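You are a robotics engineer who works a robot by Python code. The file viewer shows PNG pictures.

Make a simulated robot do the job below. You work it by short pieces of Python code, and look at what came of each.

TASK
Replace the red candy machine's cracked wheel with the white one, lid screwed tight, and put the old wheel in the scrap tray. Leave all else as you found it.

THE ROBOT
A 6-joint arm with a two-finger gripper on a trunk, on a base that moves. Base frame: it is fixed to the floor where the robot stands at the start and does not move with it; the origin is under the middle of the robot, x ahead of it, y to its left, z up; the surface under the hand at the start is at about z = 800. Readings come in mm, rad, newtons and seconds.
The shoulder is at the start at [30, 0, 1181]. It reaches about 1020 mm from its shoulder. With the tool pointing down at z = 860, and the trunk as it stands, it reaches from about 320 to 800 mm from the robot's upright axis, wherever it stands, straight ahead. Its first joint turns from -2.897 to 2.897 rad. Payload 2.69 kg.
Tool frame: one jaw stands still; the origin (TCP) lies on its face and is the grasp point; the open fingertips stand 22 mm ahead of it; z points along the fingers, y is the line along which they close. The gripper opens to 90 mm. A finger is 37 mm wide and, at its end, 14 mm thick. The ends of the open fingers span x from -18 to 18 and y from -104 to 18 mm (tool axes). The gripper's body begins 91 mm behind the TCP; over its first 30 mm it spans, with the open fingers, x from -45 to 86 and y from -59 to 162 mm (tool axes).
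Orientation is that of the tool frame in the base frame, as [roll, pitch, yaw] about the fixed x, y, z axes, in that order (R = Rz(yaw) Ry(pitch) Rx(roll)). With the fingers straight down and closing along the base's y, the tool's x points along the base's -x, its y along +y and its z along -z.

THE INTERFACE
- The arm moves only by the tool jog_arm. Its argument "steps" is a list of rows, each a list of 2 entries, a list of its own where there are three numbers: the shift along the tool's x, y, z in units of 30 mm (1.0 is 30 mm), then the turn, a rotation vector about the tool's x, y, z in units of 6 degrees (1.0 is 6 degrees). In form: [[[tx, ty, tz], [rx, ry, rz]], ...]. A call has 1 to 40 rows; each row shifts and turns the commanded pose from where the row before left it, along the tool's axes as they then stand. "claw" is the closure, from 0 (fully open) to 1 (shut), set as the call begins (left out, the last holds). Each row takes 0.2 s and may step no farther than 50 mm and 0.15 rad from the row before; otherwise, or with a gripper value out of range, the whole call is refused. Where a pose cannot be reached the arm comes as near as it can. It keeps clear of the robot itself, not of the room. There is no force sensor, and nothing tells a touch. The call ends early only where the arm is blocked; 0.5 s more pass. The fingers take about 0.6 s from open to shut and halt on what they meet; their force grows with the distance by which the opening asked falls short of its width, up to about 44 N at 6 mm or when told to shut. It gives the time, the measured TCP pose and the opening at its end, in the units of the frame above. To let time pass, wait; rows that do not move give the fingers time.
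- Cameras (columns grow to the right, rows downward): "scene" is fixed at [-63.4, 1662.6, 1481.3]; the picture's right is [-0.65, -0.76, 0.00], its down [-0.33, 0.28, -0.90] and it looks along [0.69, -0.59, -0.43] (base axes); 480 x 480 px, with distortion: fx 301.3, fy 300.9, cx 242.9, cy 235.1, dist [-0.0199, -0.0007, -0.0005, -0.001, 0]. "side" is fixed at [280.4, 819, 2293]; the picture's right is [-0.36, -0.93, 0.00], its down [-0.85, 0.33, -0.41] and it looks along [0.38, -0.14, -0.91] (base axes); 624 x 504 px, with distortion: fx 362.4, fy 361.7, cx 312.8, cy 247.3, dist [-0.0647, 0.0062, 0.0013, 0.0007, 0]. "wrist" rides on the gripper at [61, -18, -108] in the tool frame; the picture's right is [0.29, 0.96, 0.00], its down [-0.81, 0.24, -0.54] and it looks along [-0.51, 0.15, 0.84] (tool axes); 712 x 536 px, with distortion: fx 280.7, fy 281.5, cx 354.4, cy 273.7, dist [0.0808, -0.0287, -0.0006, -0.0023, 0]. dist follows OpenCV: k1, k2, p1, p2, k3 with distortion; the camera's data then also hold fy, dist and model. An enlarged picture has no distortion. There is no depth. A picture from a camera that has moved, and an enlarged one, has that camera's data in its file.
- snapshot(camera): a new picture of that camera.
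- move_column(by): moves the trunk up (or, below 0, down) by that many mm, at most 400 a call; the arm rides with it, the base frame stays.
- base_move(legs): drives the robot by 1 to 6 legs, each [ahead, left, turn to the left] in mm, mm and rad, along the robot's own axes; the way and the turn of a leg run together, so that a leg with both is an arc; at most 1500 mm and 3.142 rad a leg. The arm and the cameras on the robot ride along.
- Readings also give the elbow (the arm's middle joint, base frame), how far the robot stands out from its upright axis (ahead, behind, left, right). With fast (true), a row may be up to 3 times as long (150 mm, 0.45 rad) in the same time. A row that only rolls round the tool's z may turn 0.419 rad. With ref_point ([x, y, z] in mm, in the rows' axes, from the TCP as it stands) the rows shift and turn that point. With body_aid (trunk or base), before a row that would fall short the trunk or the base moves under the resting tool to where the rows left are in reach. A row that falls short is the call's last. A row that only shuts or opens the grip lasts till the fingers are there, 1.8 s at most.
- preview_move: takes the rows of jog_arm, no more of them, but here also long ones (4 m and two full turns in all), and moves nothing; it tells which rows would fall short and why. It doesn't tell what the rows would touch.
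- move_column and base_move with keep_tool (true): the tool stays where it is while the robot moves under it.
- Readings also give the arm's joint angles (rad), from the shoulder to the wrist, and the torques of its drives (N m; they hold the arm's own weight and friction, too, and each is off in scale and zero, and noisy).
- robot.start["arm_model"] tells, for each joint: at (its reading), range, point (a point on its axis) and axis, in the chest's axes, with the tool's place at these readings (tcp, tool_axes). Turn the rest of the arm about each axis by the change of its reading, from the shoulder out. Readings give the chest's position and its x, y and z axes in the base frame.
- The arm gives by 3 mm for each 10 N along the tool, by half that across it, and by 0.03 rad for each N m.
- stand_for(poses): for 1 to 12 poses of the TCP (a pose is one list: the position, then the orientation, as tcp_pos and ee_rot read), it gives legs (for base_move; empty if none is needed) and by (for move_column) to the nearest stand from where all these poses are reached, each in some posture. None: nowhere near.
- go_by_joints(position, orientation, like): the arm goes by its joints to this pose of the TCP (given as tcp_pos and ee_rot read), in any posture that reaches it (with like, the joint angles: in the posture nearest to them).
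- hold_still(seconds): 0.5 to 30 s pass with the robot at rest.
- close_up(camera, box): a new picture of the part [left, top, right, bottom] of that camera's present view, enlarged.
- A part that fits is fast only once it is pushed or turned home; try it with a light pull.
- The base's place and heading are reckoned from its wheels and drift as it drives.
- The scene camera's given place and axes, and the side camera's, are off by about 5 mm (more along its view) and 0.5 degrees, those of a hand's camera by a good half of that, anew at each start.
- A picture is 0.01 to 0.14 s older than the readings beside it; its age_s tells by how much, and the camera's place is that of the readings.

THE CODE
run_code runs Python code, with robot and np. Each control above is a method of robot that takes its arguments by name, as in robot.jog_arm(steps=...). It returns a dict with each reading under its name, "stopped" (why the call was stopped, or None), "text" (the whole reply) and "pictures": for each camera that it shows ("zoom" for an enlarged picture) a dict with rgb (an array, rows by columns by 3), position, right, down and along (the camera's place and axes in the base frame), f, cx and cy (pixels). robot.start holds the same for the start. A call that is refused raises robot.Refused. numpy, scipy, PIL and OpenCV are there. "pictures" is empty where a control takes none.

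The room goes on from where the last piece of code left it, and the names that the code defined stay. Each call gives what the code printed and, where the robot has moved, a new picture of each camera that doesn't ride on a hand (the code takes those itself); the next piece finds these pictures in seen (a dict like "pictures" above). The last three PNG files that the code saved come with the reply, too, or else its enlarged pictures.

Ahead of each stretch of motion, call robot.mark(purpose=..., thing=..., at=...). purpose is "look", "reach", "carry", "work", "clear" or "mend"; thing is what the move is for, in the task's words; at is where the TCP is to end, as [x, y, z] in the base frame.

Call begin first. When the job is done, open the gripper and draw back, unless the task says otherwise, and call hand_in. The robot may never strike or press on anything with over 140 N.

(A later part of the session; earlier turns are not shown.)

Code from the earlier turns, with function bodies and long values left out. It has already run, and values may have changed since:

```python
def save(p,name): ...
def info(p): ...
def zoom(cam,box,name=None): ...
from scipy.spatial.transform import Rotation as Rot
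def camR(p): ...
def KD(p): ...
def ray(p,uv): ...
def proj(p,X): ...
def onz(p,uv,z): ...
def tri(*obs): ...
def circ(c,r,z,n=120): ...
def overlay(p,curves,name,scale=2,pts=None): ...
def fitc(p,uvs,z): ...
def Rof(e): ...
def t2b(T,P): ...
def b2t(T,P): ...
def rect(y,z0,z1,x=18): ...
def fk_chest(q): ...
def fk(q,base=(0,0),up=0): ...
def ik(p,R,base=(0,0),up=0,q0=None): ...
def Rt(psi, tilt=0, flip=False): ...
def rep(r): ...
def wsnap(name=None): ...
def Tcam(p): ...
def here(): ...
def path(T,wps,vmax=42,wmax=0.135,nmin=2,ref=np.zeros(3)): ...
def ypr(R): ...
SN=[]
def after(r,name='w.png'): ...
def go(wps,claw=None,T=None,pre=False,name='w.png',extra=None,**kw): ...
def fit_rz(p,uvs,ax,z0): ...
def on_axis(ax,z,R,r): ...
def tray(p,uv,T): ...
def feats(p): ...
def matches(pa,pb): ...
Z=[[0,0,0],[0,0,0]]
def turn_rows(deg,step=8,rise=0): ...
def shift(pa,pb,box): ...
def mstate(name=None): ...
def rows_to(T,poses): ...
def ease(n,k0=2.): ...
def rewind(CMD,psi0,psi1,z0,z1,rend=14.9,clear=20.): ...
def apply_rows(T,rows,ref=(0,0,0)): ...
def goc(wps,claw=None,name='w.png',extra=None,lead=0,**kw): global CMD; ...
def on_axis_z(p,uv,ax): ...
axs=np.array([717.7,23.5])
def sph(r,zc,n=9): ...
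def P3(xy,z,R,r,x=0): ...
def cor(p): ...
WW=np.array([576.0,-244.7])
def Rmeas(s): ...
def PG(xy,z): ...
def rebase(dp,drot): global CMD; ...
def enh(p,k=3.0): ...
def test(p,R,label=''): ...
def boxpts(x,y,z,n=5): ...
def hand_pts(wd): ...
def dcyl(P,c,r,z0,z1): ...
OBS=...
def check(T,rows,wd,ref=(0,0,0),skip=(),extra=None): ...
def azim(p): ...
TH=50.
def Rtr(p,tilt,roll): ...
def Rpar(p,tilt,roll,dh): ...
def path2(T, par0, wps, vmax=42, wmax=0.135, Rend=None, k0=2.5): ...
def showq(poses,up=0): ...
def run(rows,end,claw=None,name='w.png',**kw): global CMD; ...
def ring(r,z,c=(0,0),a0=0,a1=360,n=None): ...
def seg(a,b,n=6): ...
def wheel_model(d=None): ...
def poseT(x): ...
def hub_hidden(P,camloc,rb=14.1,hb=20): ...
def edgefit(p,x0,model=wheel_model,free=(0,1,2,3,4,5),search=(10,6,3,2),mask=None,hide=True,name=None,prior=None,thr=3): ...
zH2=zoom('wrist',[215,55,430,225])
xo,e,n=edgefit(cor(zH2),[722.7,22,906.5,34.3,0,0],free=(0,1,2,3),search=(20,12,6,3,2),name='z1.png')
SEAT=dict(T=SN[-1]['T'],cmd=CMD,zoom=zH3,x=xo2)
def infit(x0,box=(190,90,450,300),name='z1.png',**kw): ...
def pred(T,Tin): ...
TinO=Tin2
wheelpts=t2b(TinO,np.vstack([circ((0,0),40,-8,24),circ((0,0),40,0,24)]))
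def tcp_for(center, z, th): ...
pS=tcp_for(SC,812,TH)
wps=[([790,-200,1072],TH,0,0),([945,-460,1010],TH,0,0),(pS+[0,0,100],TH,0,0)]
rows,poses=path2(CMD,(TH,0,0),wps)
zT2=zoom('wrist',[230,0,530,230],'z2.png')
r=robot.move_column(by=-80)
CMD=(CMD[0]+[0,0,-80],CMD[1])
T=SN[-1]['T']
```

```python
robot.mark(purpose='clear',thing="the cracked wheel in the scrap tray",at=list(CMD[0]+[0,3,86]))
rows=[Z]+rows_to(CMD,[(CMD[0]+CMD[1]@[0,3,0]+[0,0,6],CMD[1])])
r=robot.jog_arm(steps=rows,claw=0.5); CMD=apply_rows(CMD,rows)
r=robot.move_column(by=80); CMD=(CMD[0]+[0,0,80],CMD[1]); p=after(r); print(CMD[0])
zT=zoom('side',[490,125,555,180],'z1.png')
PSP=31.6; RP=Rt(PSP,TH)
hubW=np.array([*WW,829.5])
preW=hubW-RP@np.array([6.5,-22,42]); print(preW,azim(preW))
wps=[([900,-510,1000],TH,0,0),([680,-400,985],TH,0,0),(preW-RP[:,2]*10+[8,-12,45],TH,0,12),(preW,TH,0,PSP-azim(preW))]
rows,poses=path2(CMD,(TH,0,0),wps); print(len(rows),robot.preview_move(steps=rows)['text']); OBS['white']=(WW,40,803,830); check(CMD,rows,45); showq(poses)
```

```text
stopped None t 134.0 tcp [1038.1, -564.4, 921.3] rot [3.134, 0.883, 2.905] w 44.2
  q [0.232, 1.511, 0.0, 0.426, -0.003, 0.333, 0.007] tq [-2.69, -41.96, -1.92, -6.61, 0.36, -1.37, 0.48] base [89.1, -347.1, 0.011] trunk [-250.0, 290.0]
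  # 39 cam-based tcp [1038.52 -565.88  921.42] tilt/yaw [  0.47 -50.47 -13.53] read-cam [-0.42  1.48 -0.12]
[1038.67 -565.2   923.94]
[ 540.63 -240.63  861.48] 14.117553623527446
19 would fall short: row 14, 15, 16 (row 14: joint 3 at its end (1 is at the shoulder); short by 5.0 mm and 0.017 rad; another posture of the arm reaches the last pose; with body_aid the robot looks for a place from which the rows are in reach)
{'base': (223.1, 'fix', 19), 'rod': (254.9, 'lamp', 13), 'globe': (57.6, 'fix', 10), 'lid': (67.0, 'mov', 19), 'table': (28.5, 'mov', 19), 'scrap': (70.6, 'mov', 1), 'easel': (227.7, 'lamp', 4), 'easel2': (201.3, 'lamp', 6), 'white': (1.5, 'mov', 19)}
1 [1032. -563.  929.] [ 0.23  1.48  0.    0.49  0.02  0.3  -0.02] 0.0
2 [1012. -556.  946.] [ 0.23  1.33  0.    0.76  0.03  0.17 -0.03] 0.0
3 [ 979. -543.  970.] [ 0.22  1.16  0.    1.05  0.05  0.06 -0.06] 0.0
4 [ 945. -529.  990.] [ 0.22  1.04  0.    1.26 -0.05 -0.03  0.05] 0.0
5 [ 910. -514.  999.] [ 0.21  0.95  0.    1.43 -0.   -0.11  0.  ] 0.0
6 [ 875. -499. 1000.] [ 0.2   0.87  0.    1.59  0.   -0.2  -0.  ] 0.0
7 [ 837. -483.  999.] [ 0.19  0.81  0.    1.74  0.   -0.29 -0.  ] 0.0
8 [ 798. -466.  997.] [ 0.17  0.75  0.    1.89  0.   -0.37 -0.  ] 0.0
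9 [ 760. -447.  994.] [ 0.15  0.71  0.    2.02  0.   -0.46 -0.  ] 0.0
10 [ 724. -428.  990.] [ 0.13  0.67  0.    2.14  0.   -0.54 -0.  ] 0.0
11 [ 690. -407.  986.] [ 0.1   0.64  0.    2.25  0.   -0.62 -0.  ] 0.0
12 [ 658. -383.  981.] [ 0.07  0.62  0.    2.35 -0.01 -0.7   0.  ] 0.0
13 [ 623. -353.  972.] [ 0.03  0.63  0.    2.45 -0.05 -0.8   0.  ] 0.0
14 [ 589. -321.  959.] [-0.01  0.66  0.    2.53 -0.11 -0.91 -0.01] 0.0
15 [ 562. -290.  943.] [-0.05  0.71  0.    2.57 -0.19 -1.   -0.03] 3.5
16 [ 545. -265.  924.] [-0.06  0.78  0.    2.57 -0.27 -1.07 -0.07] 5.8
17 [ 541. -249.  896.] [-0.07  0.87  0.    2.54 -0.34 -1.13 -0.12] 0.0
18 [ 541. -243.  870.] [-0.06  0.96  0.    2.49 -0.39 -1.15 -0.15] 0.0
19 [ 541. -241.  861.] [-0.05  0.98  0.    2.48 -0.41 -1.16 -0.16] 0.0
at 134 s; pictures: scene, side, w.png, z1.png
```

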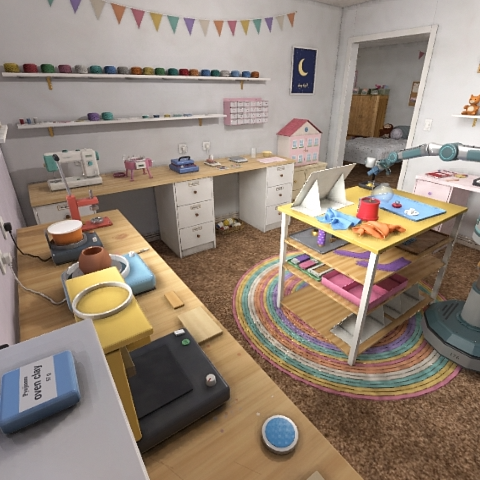

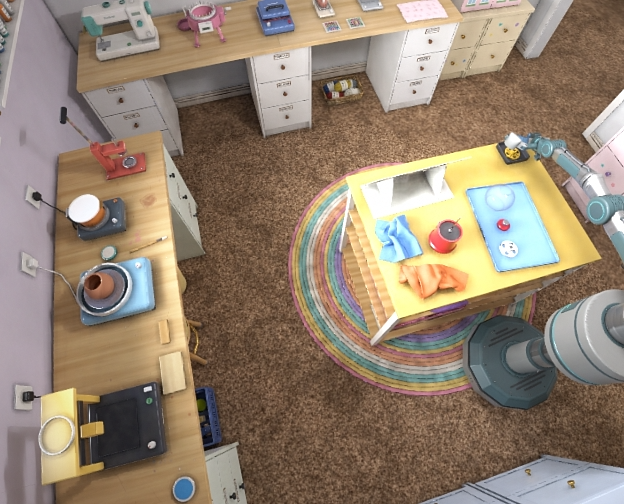

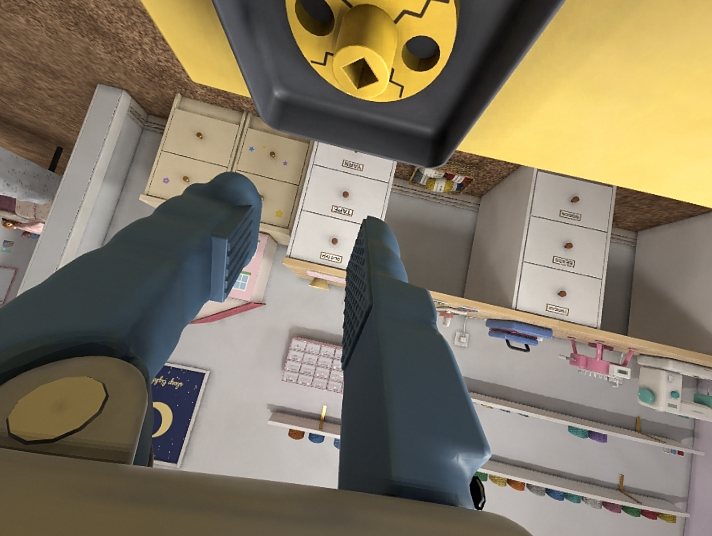

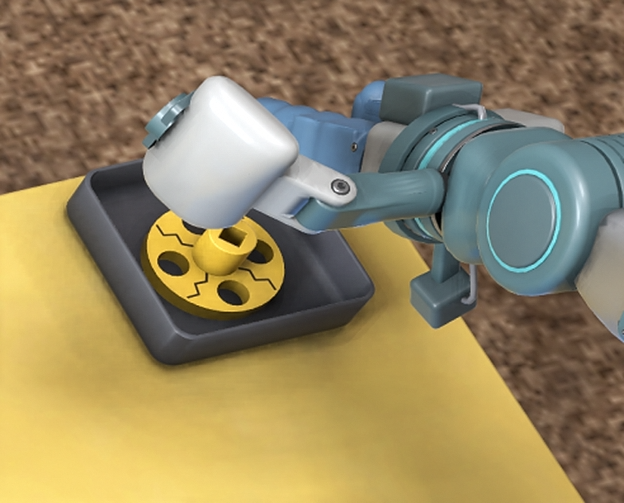

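```python
gW=hubW-RP@np.array([6.3,-14.3,6.8]); preW=gW+RP@np.array([0,8,-12.])+[0,0,24]; print(gW,preW)
wps=[([900,-510,1000],TH,0,0),([690,-395,975],TH,0,0),(preW+[22,-25,45],TH,0,12),(preW,TH,0,PSP-azim(preW))]
rows,poses=path2(CMD,(TH,0,0),wps); t=robot.preview_move(steps=rows)['text']; print(len(rows),t); check(CMD,rows,45)
assert 'every row' in t
robot.mark(purpose='reach',thing="the white wheel's hub",at=list(gW))
p=run(rows,poses[-1])
T=SN[-1]['T']
zH6=zoom('wrist',[200,40,470,260])
xw,e,n=edgefit(cor(zH6),[*WW,810,33.1,0,0],free=(0,1,2,3),search=(24,14,8,4,2),name='z1.png'); print(xw,e,n,'hub top in tool',b2t(T,xw[:3]+[0,0,20]))
zk=zoom('scene',[390,180,440,230],'z2.png')
```

```text
[ 567.52 -233.13  838.7 ] [ 555.5  -231.13  870.41]
17 every row is in reach
{'base': (206.7, 'fix', 17), 'rod': (240.5, 'lamp', 12), 'globe': (49.0, 'fix', 9), 'lid': (60.1, 'mov', 17), 'table': (37.5, 'mov', 17), 'scrap': (71.0, 'mov', 1), 'easel': (228.2, 'lamp', 4), 'easel2': (200.9, 'lamp', 6), 'white': (10.5, 'mov', 17)}
stopped None t 138.9 tcp [554.1, -225.9, 872.2] rot [3.133, 0.866, -2.603] w 44.2
  q [-0.089, 0.927, 0.0, 2.459, -0.391, -1.077, -0.106] tq [-2.5, -22.29, -1.89, 3.49, 0.28, -1.24, 0.49] base [89.1, -347.1, 0.011] trunk [-250.0, 290.0]
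  # 40 cam-based tcp [ 555.76 -228.43  871.83] tilt/yaw [  0.25 -49.75  31.06] read-cam [-1.66  2.53  0.37]
  cmd [ 555.5  -231.13  870.41] cam-cmd [0.26 2.7  1.42] [ 0.01  0.3  -0.35]
[ 574.81 -246.03  810.06   33.09    0.      0.  ] 0.29 210 hub top in tool [[ 27.2  -25.05  32.4 ]]
at 139 s; pictures: scene, side, w.png, z1.png, z2.png
```

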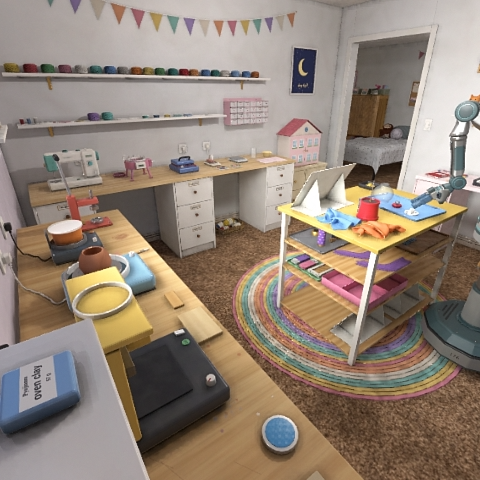

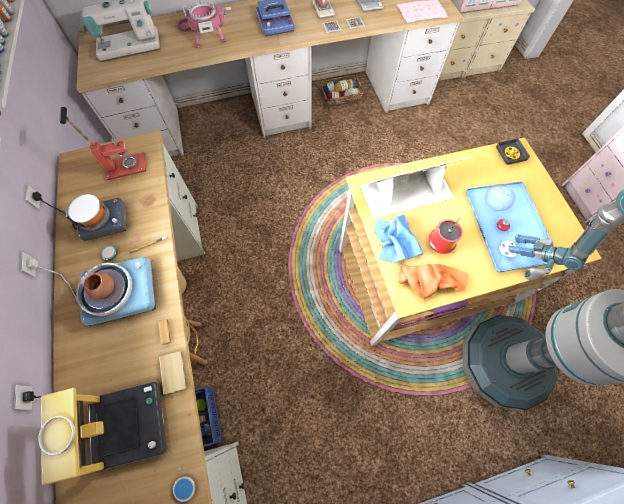

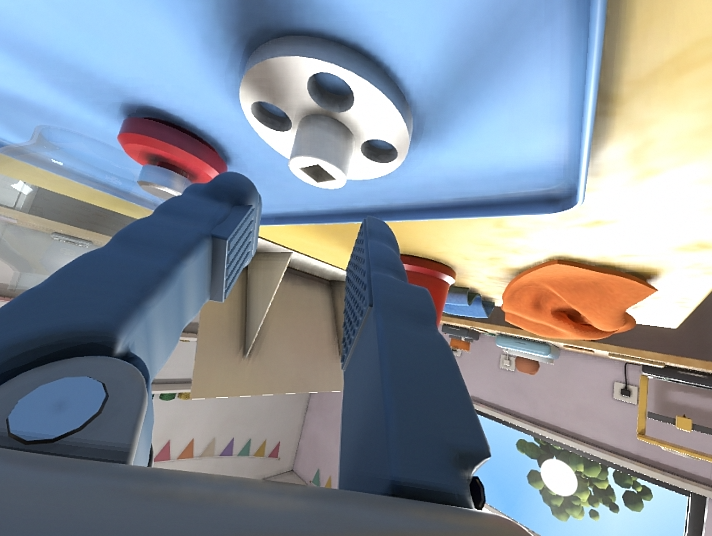

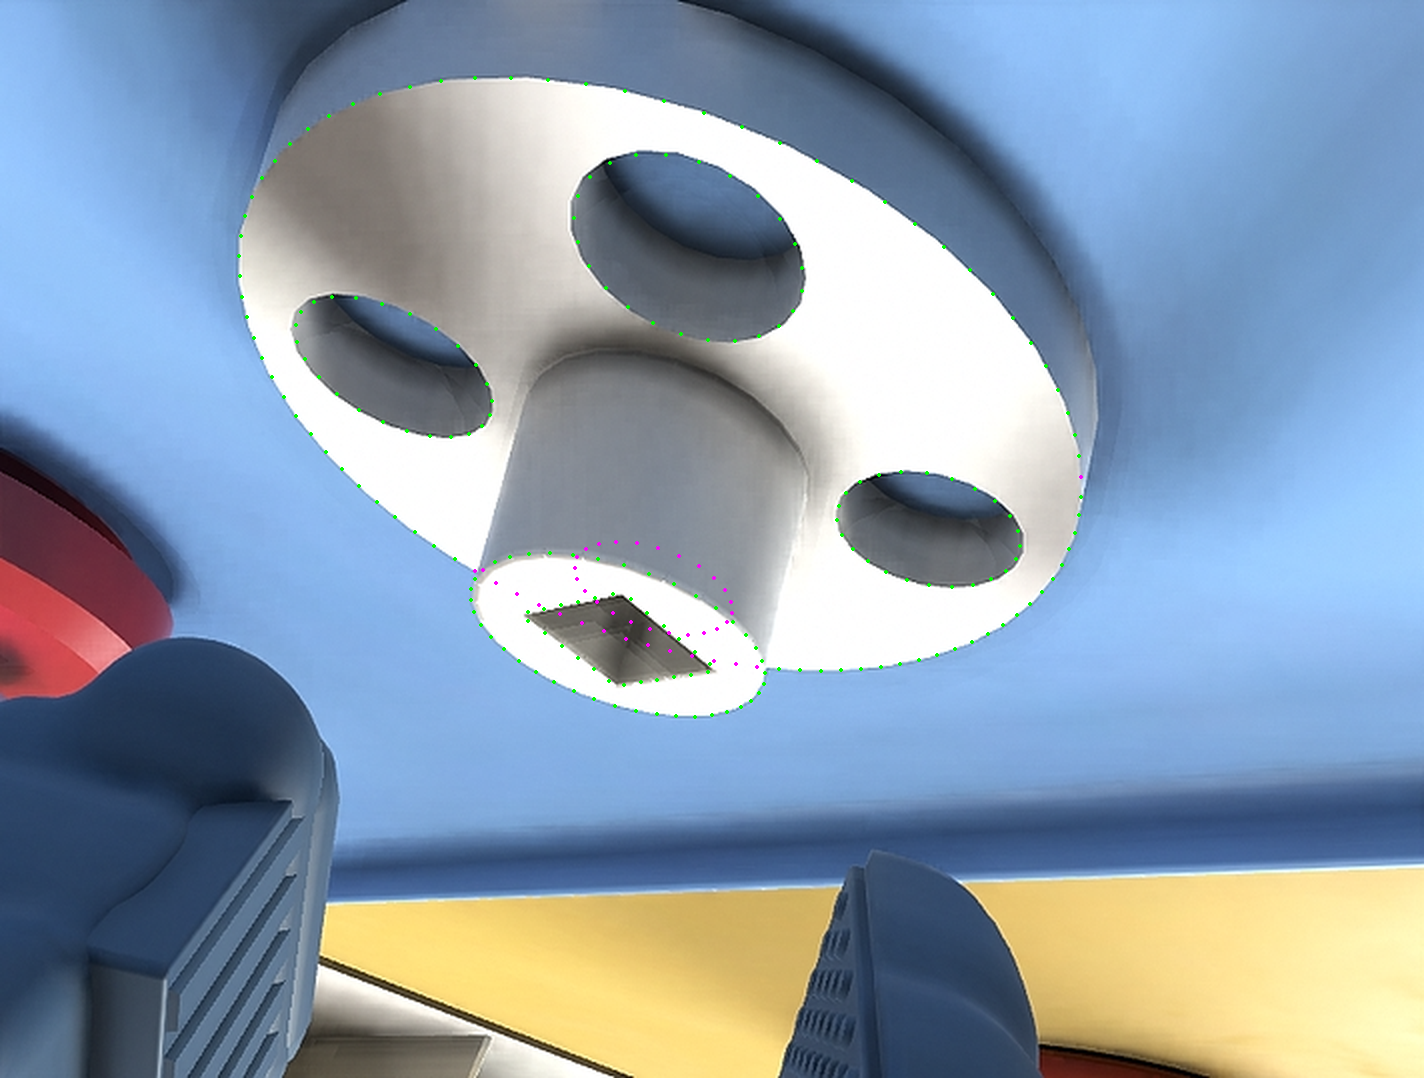

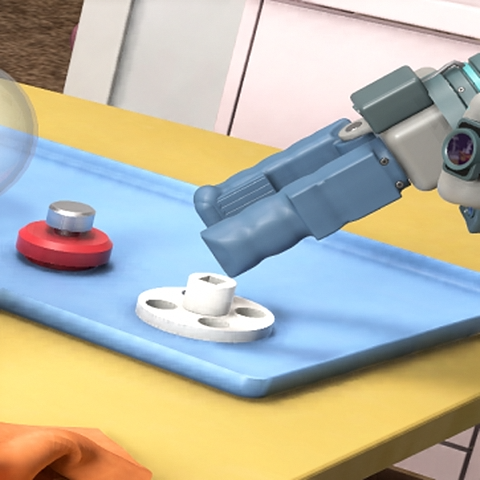

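```python
hub=b2t(T,xw[:3]+[0,0,20])[0]; want=np.array([6.4,-14.3,6.9]); d=hub-want
rebase([-0.3,3.3,1.5],[0,0.2,-0.35])
R=CMD[1]; R2=Rot.from_euler('z',0.4,degrees=True).as_matrix()@R
p=goc([(CMD[0]+R@(d*[0.7,0.6,0.75]),R2),(CMD[0]+R@d,R2)],vmax=10)
T=SN[-1]['T']
zH7=zoom('wrist',[190,90,450,300])
xw2,e,n=edgefit(cor(zH7),xw,free=(0,1,2,3),search=(14,8,4,2),name='z1.png'); print(xw2,e,n,'hub top in tool',b2t(T,xw2[:3]+[0,0,20]))
zk=zoom('scene',[395,185,445,235],'z2.png')
```

```text
6 rows; every row is in reach
stopped None t 140.5 tcp [567.5, -231.4, 839.5] rot [3.135, 0.866, -2.591] w 44.2
  q [-0.065, 1.021, 0.0, 2.384, -0.415, -1.091, -0.124] tq [-2.49, -23.45, -1.96, 3.9, 0.28, -1.26, 0.43] base [89.1, -347.1, 0.011] trunk [-250.0, 290.0]
  # 41 cam-based tcp [ 567.44 -231.81  840.02] tilt/yaw [  0.39 -49.68  31.45] read-cam [ 0.06  0.41 -0.52]
  cmd [ 565.94 -233.82  839.55] cam-cmd [1.5  2.01 0.48] [0.05 0.2  0.1 ]
[ 574.75 -244.2   810.81   32.98    0.      0.  ] 0.43 200 hub top in tool [[  7.17 -14.43   5.69]]
at 140 s; pictures: scene, side, w.png, z1.png, z2.png
```

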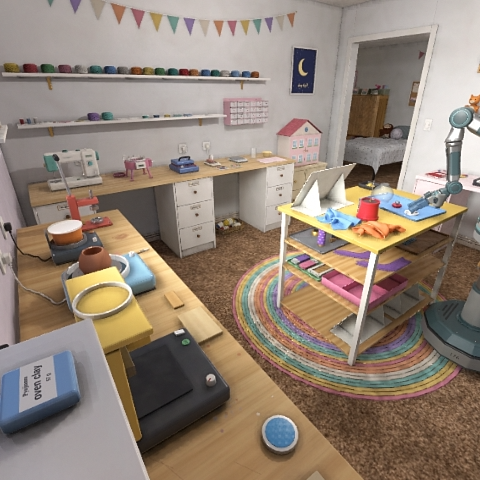

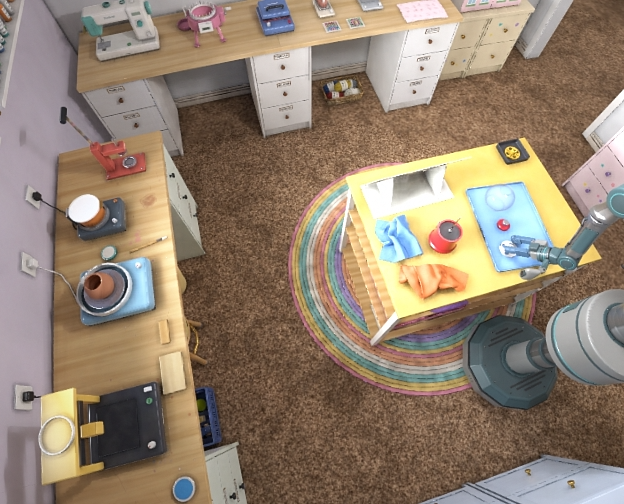

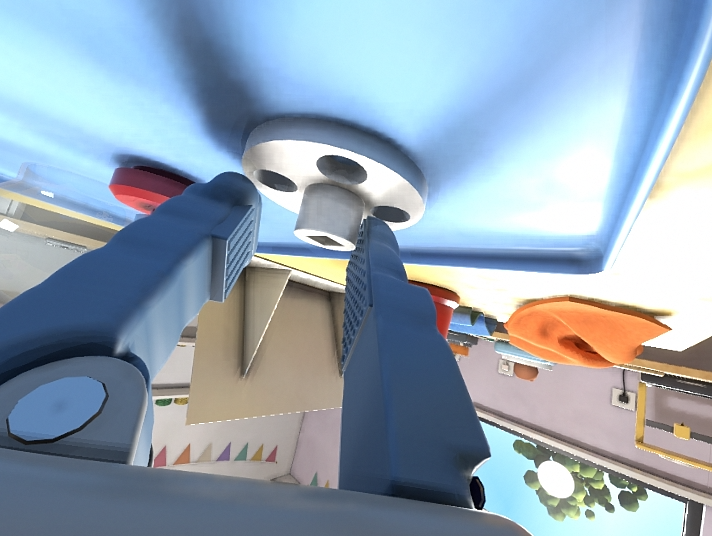

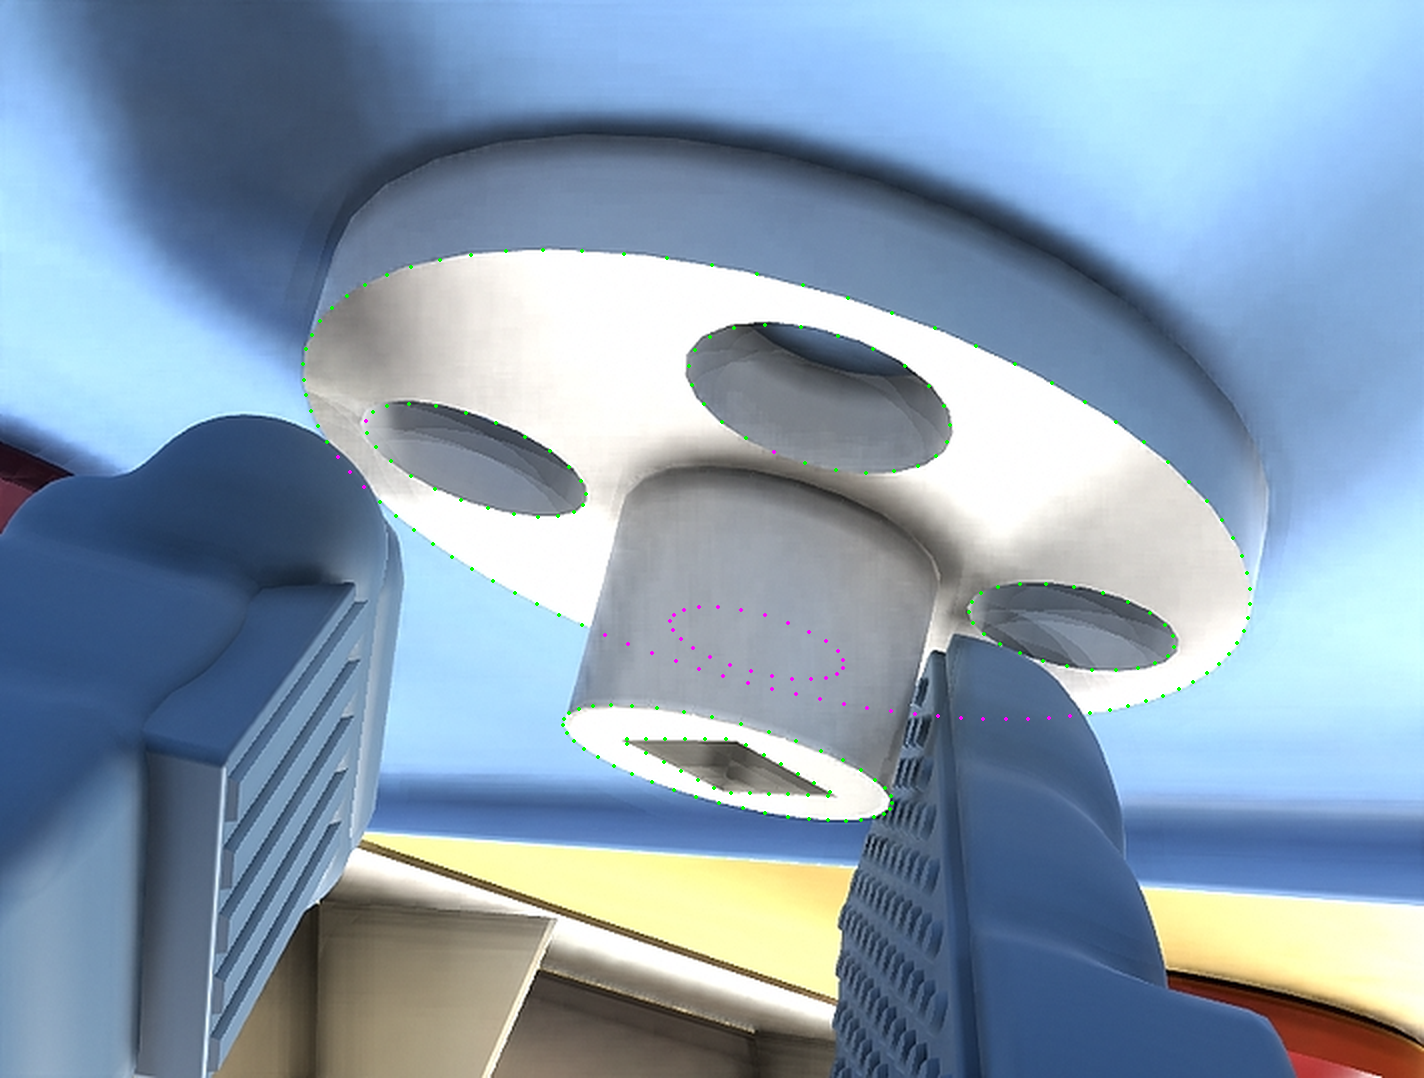

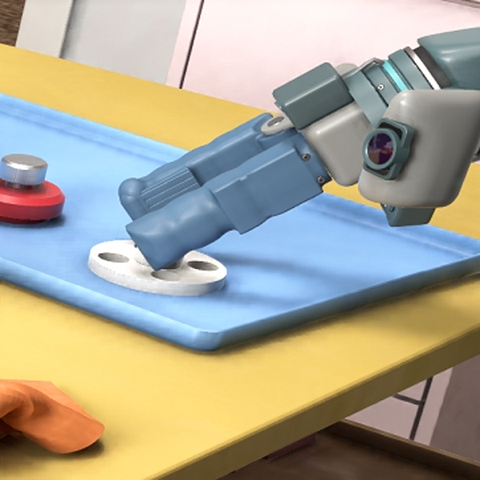

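```python
robot.mark(purpose='carry',thing="the white wheel, onto the machine's peg",at=list(SEAT['T'][0]))
r=robot.jog_arm(steps=[Z],claw=1.0); p=after(r)
x1,TinW,_=infit(xw2,search=(10,6,3,2),name='z1.png')
print('in-hand difference to the old wheel',TinW[0]-TinO[0],np.degrees(Rot.from_matrix(TinO[1].T@TinW[1]).as_rotvec()))
```

```text
stopped None t 141.5 tcp [567.5, -231.6, 839.5] rot [3.14, 0.869, -2.588] w 26.6
  q [-0.065, 1.023, 0.0, 2.384, -0.414, -1.096, -0.127] tq [-2.57, -23.32, -1.92, 4.01, 0.16, -0.9, 0.43] base [89.1, -347.1, 0.011] trunk [-250.0, 290.0]
  # 42 cam-based tcp [ 567.92 -232.43  839.43] tilt/yaw [  0.01 -49.87  31.69] read-cam [-0.42  0.83  0.07]
wheel [ 573.91 -244.17  810.77   32.87   -0.66   -0.33] 0.37 192 hub top in tool [[  7.3  -12.89   4.78]]
in-hand difference to the old wheel [ 0.79 -0.04 -1.37] [-0.14 -0.63 -0.57]
at 142 s; pictures: scene, side, w.png, z1.png
```

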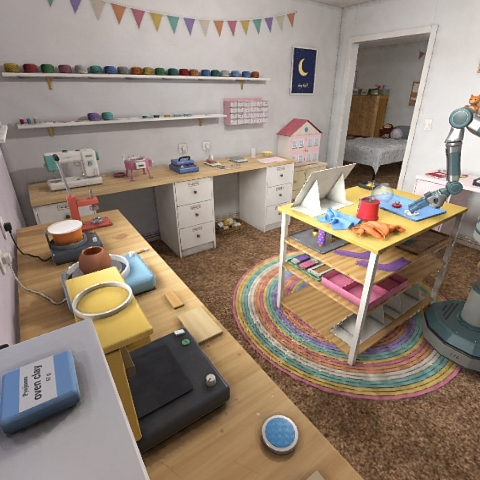

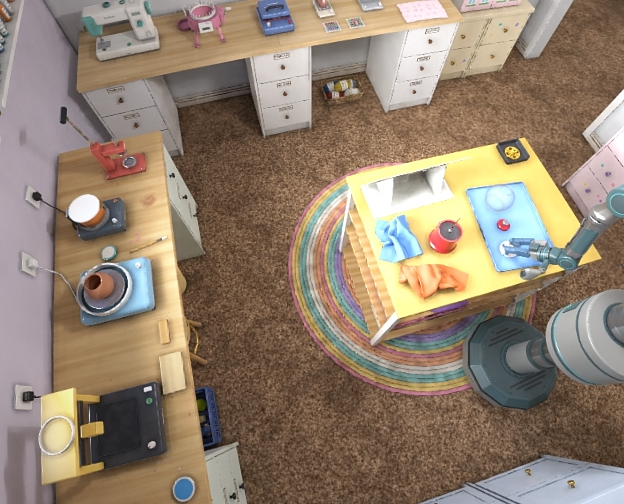

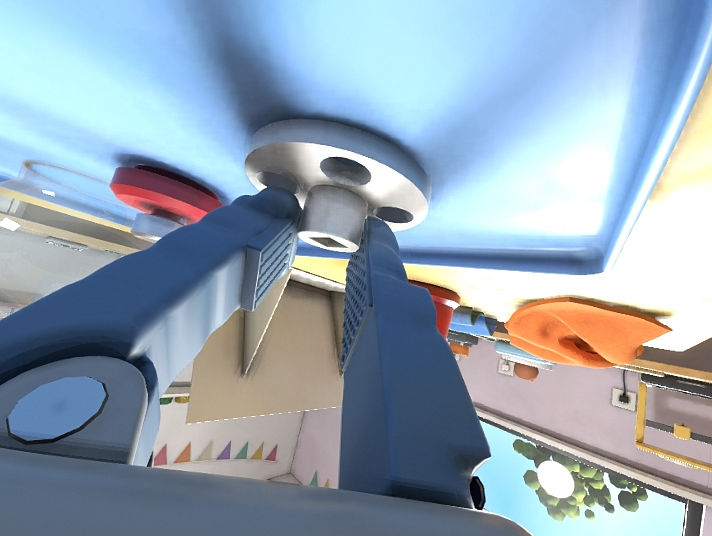

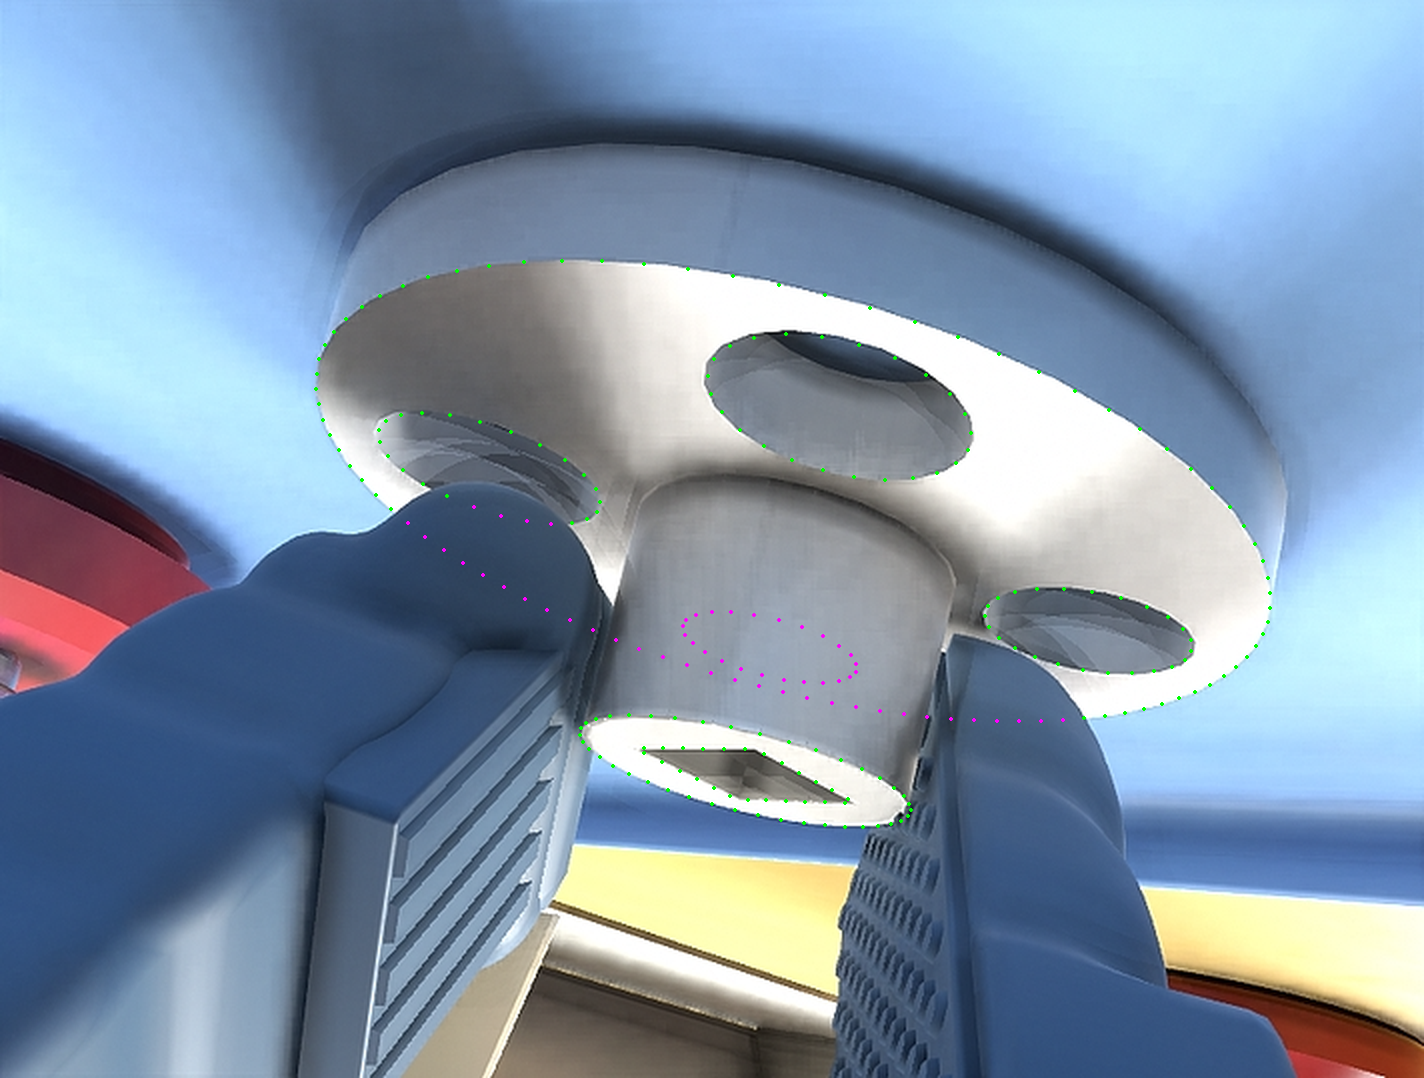

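```python
rebase([1.2,1.8,0],[0,0.1,0.15])
wheelpts=t2b(TinW,np.vstack([circ((0,0),40,-8,24),circ((0,0),40,0,24),circ((0,0),20,-8,12)]))
# aim: the pose the old wheel had when seated (camera's own reckoning), raised
Rw=Rot.from_euler('xy',[-0.7,0.0],degrees=True).as_matrix()@Rot.from_euler('z',34.1,degrees=True).as_matrix()
Rtool=Rw@TinW[1].T; print(ypr(Rtool))
cW=np.array([722.3,22.6,1050.]); hov=cW-Rtool@TinW[0]; print(hov,azim(hov))
dh0=ypr(CMD[1])[2]-azim(CMD[0])
wps=[(CMD[0]+[10,8,55],TH,0,dh0-1),([640,-110,1030],TH,0,7),([690,-15,1088],TH,0,1),(hov,TH,0,0)]
rows,poses=path2(CMD,(TH,0,dh0),wps,Rend=Rtool,vmax=38); t=robot.preview_move(steps=rows)['text']; print(len(rows),t); check(CMD,rows,28,extra=dict(wheel=wheelpts),skip=('white','table'))
assert 'every row' in t
p=run(rows,poses[-1])
x3,Tin3,zH8=infit(pred(SN[-1]['T'],TinW),search=(8,4,2),box=(190,0,490,300),name='z1.png')
zk=zoom('scene',[360,165,392,197],'z2.png'); zd5=zoom('side',[440,195,485,240],'z3.png')
```

```text
[  0.23 -49.55  32.75]
[ 716.23   34.24 1078.69] 32.51652944231434
13 every row is in reach
{'base': (103.0, 'wheel', 8), 'rod': (17.0, 'wheel', 12), 'globe': (123.8, 'mov', 4), 'lid': (49.7, 'mov', 1), 'scrap': (449.8, 'mov', 1), 'easel': (134.1, 'mov', 13), 'easel2': (169.1, 'mov', 13)}
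stopped None t 144.6 tcp [716.8, 37.6, 1076.3] rot [-3.141, 0.87, -2.575] w 26.6
  q [-0.553, 0.632, 0.0, 1.813, -0.066, -0.162, 0.068] tq [-1.93, -27.2, -1.84, -5.44, 0.35, -1.12, 0.49] base [89.1, -347.1, 0.011] trunk [-250.0, 290.0]
  # 43 cam-based tcp [ 716.94   35.28 1076.22] tilt/yaw [ -0.1  -49.78  32.61] read-cam [-0.14  2.32  0.08]
  cmd [ 716.23   34.24 1078.69] cam-cmd [ 0.72  1.04 -2.46] [-0.06 -0.31 -0.4 ]
wheel [ 722.98   23.52 1047.57   33.74   -0.76   -0.22] 0.26 189 hub top in tool [[  7.36 -12.88   4.72]]
at 145 s; pictures: scene, side, z1.png, z2.png, z3.png
```

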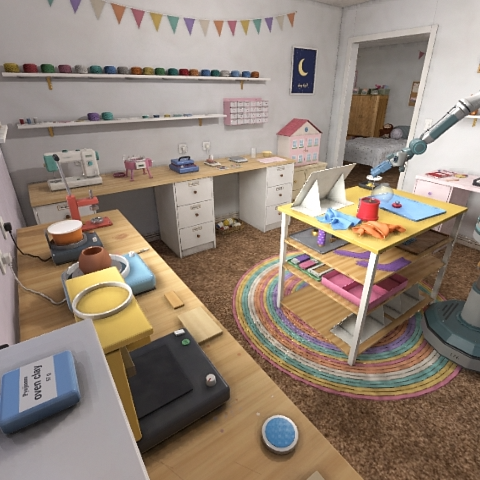

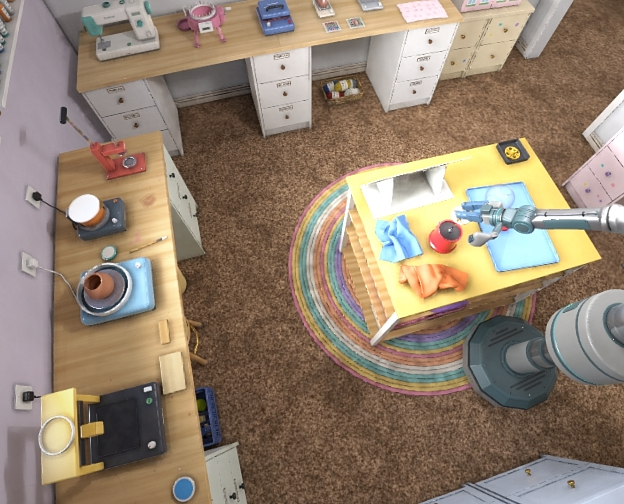

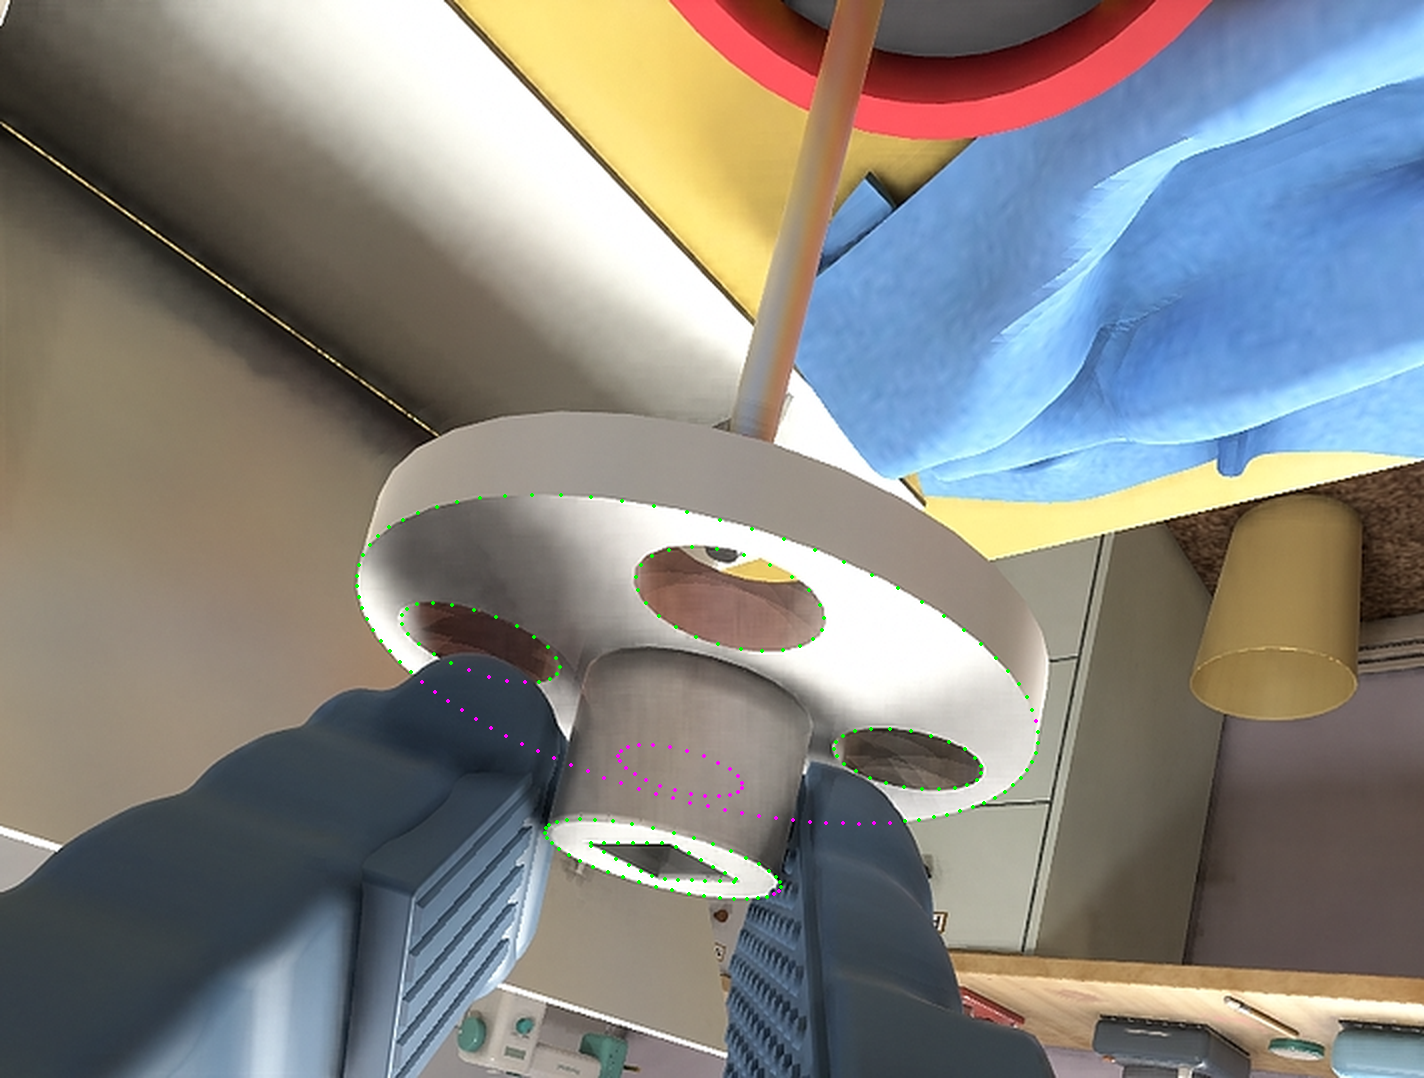

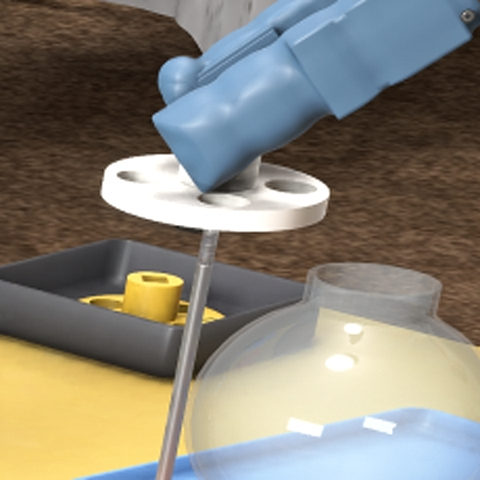

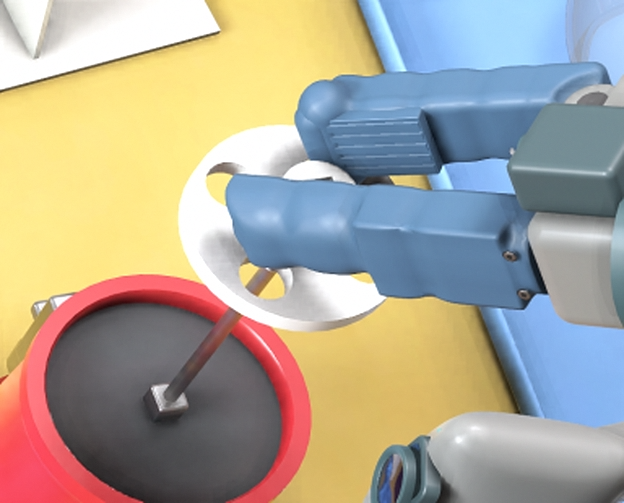

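```python
def plane_off(p,uv1,uv2,X):
    o,d1=ray(p,uv1); _,d2=ray(p,uv2); n=np.cross(d1,d2); n/=np.linalg.norm(n); return float((X-o)@n),n
Tw=poseT(x3); bc=t2b(Tw,[0,0,-8])[0]
print('wrist',plane_off(cor(zH8),(428.5,2),(376.5,215),bc))
ow,n=plane_off(cor(zH8),(428.5,2),(376.5,215),bc)
o,d=ray(zk,(214,208)); s=((axs-o[:2])@d[:2])/(d[:2]@d[:2]); print('scene',plane_off(zk,(163.5,478),(209.5,235),o+s*d))
```

```text
wrist (-1.4755554771528625, array([ 0.56, -0.83,  0.01]))
scene (-0.21192428914163935, array([-0.9 , -0.43,  0.  ]))
at 145 s; pictures: none, as the robot has not moved
```

```python
xo6,e,n_=edgefit(cor(zH2),xo,search=(4,2)); print('old wheel, free fit',xo6,e)
RIM=dict(ro=55.,ri=47.3)
def rim_model(d=None):
    d=d or RIM; parts=[ring(d['ro'],0,n=120),ring(d['ri'],0,n=120)]
    return np.vstack([p[0] for p in parts]),np.vstack([p[1] for p in parts])
for ro,ri in [(55,47.3),(55,47),(54.5,47),(55,47.6)]:
    xr,e,n_=edgefit(cor(zH2),[xo6[0],xo6[1],xo6[2]+2.5,0,xo6[4],xo6[5]],model=lambda: rim_model(dict(ro=ro,ri=ri)),free=(0,1,2),hide=False,search=(10,6,3,2)); print(ro,ri,xr[:3]-xo6[:3],e,n_)
rebase([0.5,1.5,-2.4],[0,-0.15,-0.2])
c=np.array([0.8,-1.25,0]); R=CMD[1]
p=goc([(CMD[0]+c+[0,0,-6],R),(CMD[0]+c+[0,0,-30],R),(CMD[0]+c+[0,0,-125],R)],vmax=11)
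x4,Tin4,zH9=infit(pred(SN[-1]['T'],TinW),search=(8,4,2),box=(190,40,490,300),name='z1.png')
zk=zoom('scene',[356,178,388,210],'z2.png')
```

```text
old wheel, free fit [721.94  23.64 905.42  34.15  -0.14   0.25] 0.29
55 47.3 [0.54 0.03 0.78] 0.25 182
55 47 [0.56 0.02 0.77] 0.2 181
54.5 47 [-0.72 -0.69  1.56] 0.24 183
55 47.6 [0.49 0.01 0.82] 0.31 190
13 rows; every row is in reach
stopped None t 147.4 tcp [718.2, 34.3, 953.9] rot [3.135, 0.868, -2.571] w 26.6
  q [-0.546, 0.862, 0.0, 1.808, -0.065, -0.384, 0.054] tq [-1.75, -29.02, -2.06, -3.62, 0.46, -1.28, 0.47] base [89.1, -347.1, 0.011] trunk [-250.0, 290.0]
  # 44 cam-based tcp [717.46  32.92 953.04] tilt/yaw [ -0.03 -49.73  32.94] read-cam [0.74 1.38 0.86]
  cmd [717.53  34.49 951.29] cam-cmd [-0.07 -1.57  1.75] [-0.05 -0.1   0.19]
wheel [723.55  21.19 924.39  34.12  -0.72  -0.14] 0.29 188 hub top in tool [[  7.36 -12.91   4.71]]
at 147 s; pictures: scene, side, w.png, z1.png, z2.png
```

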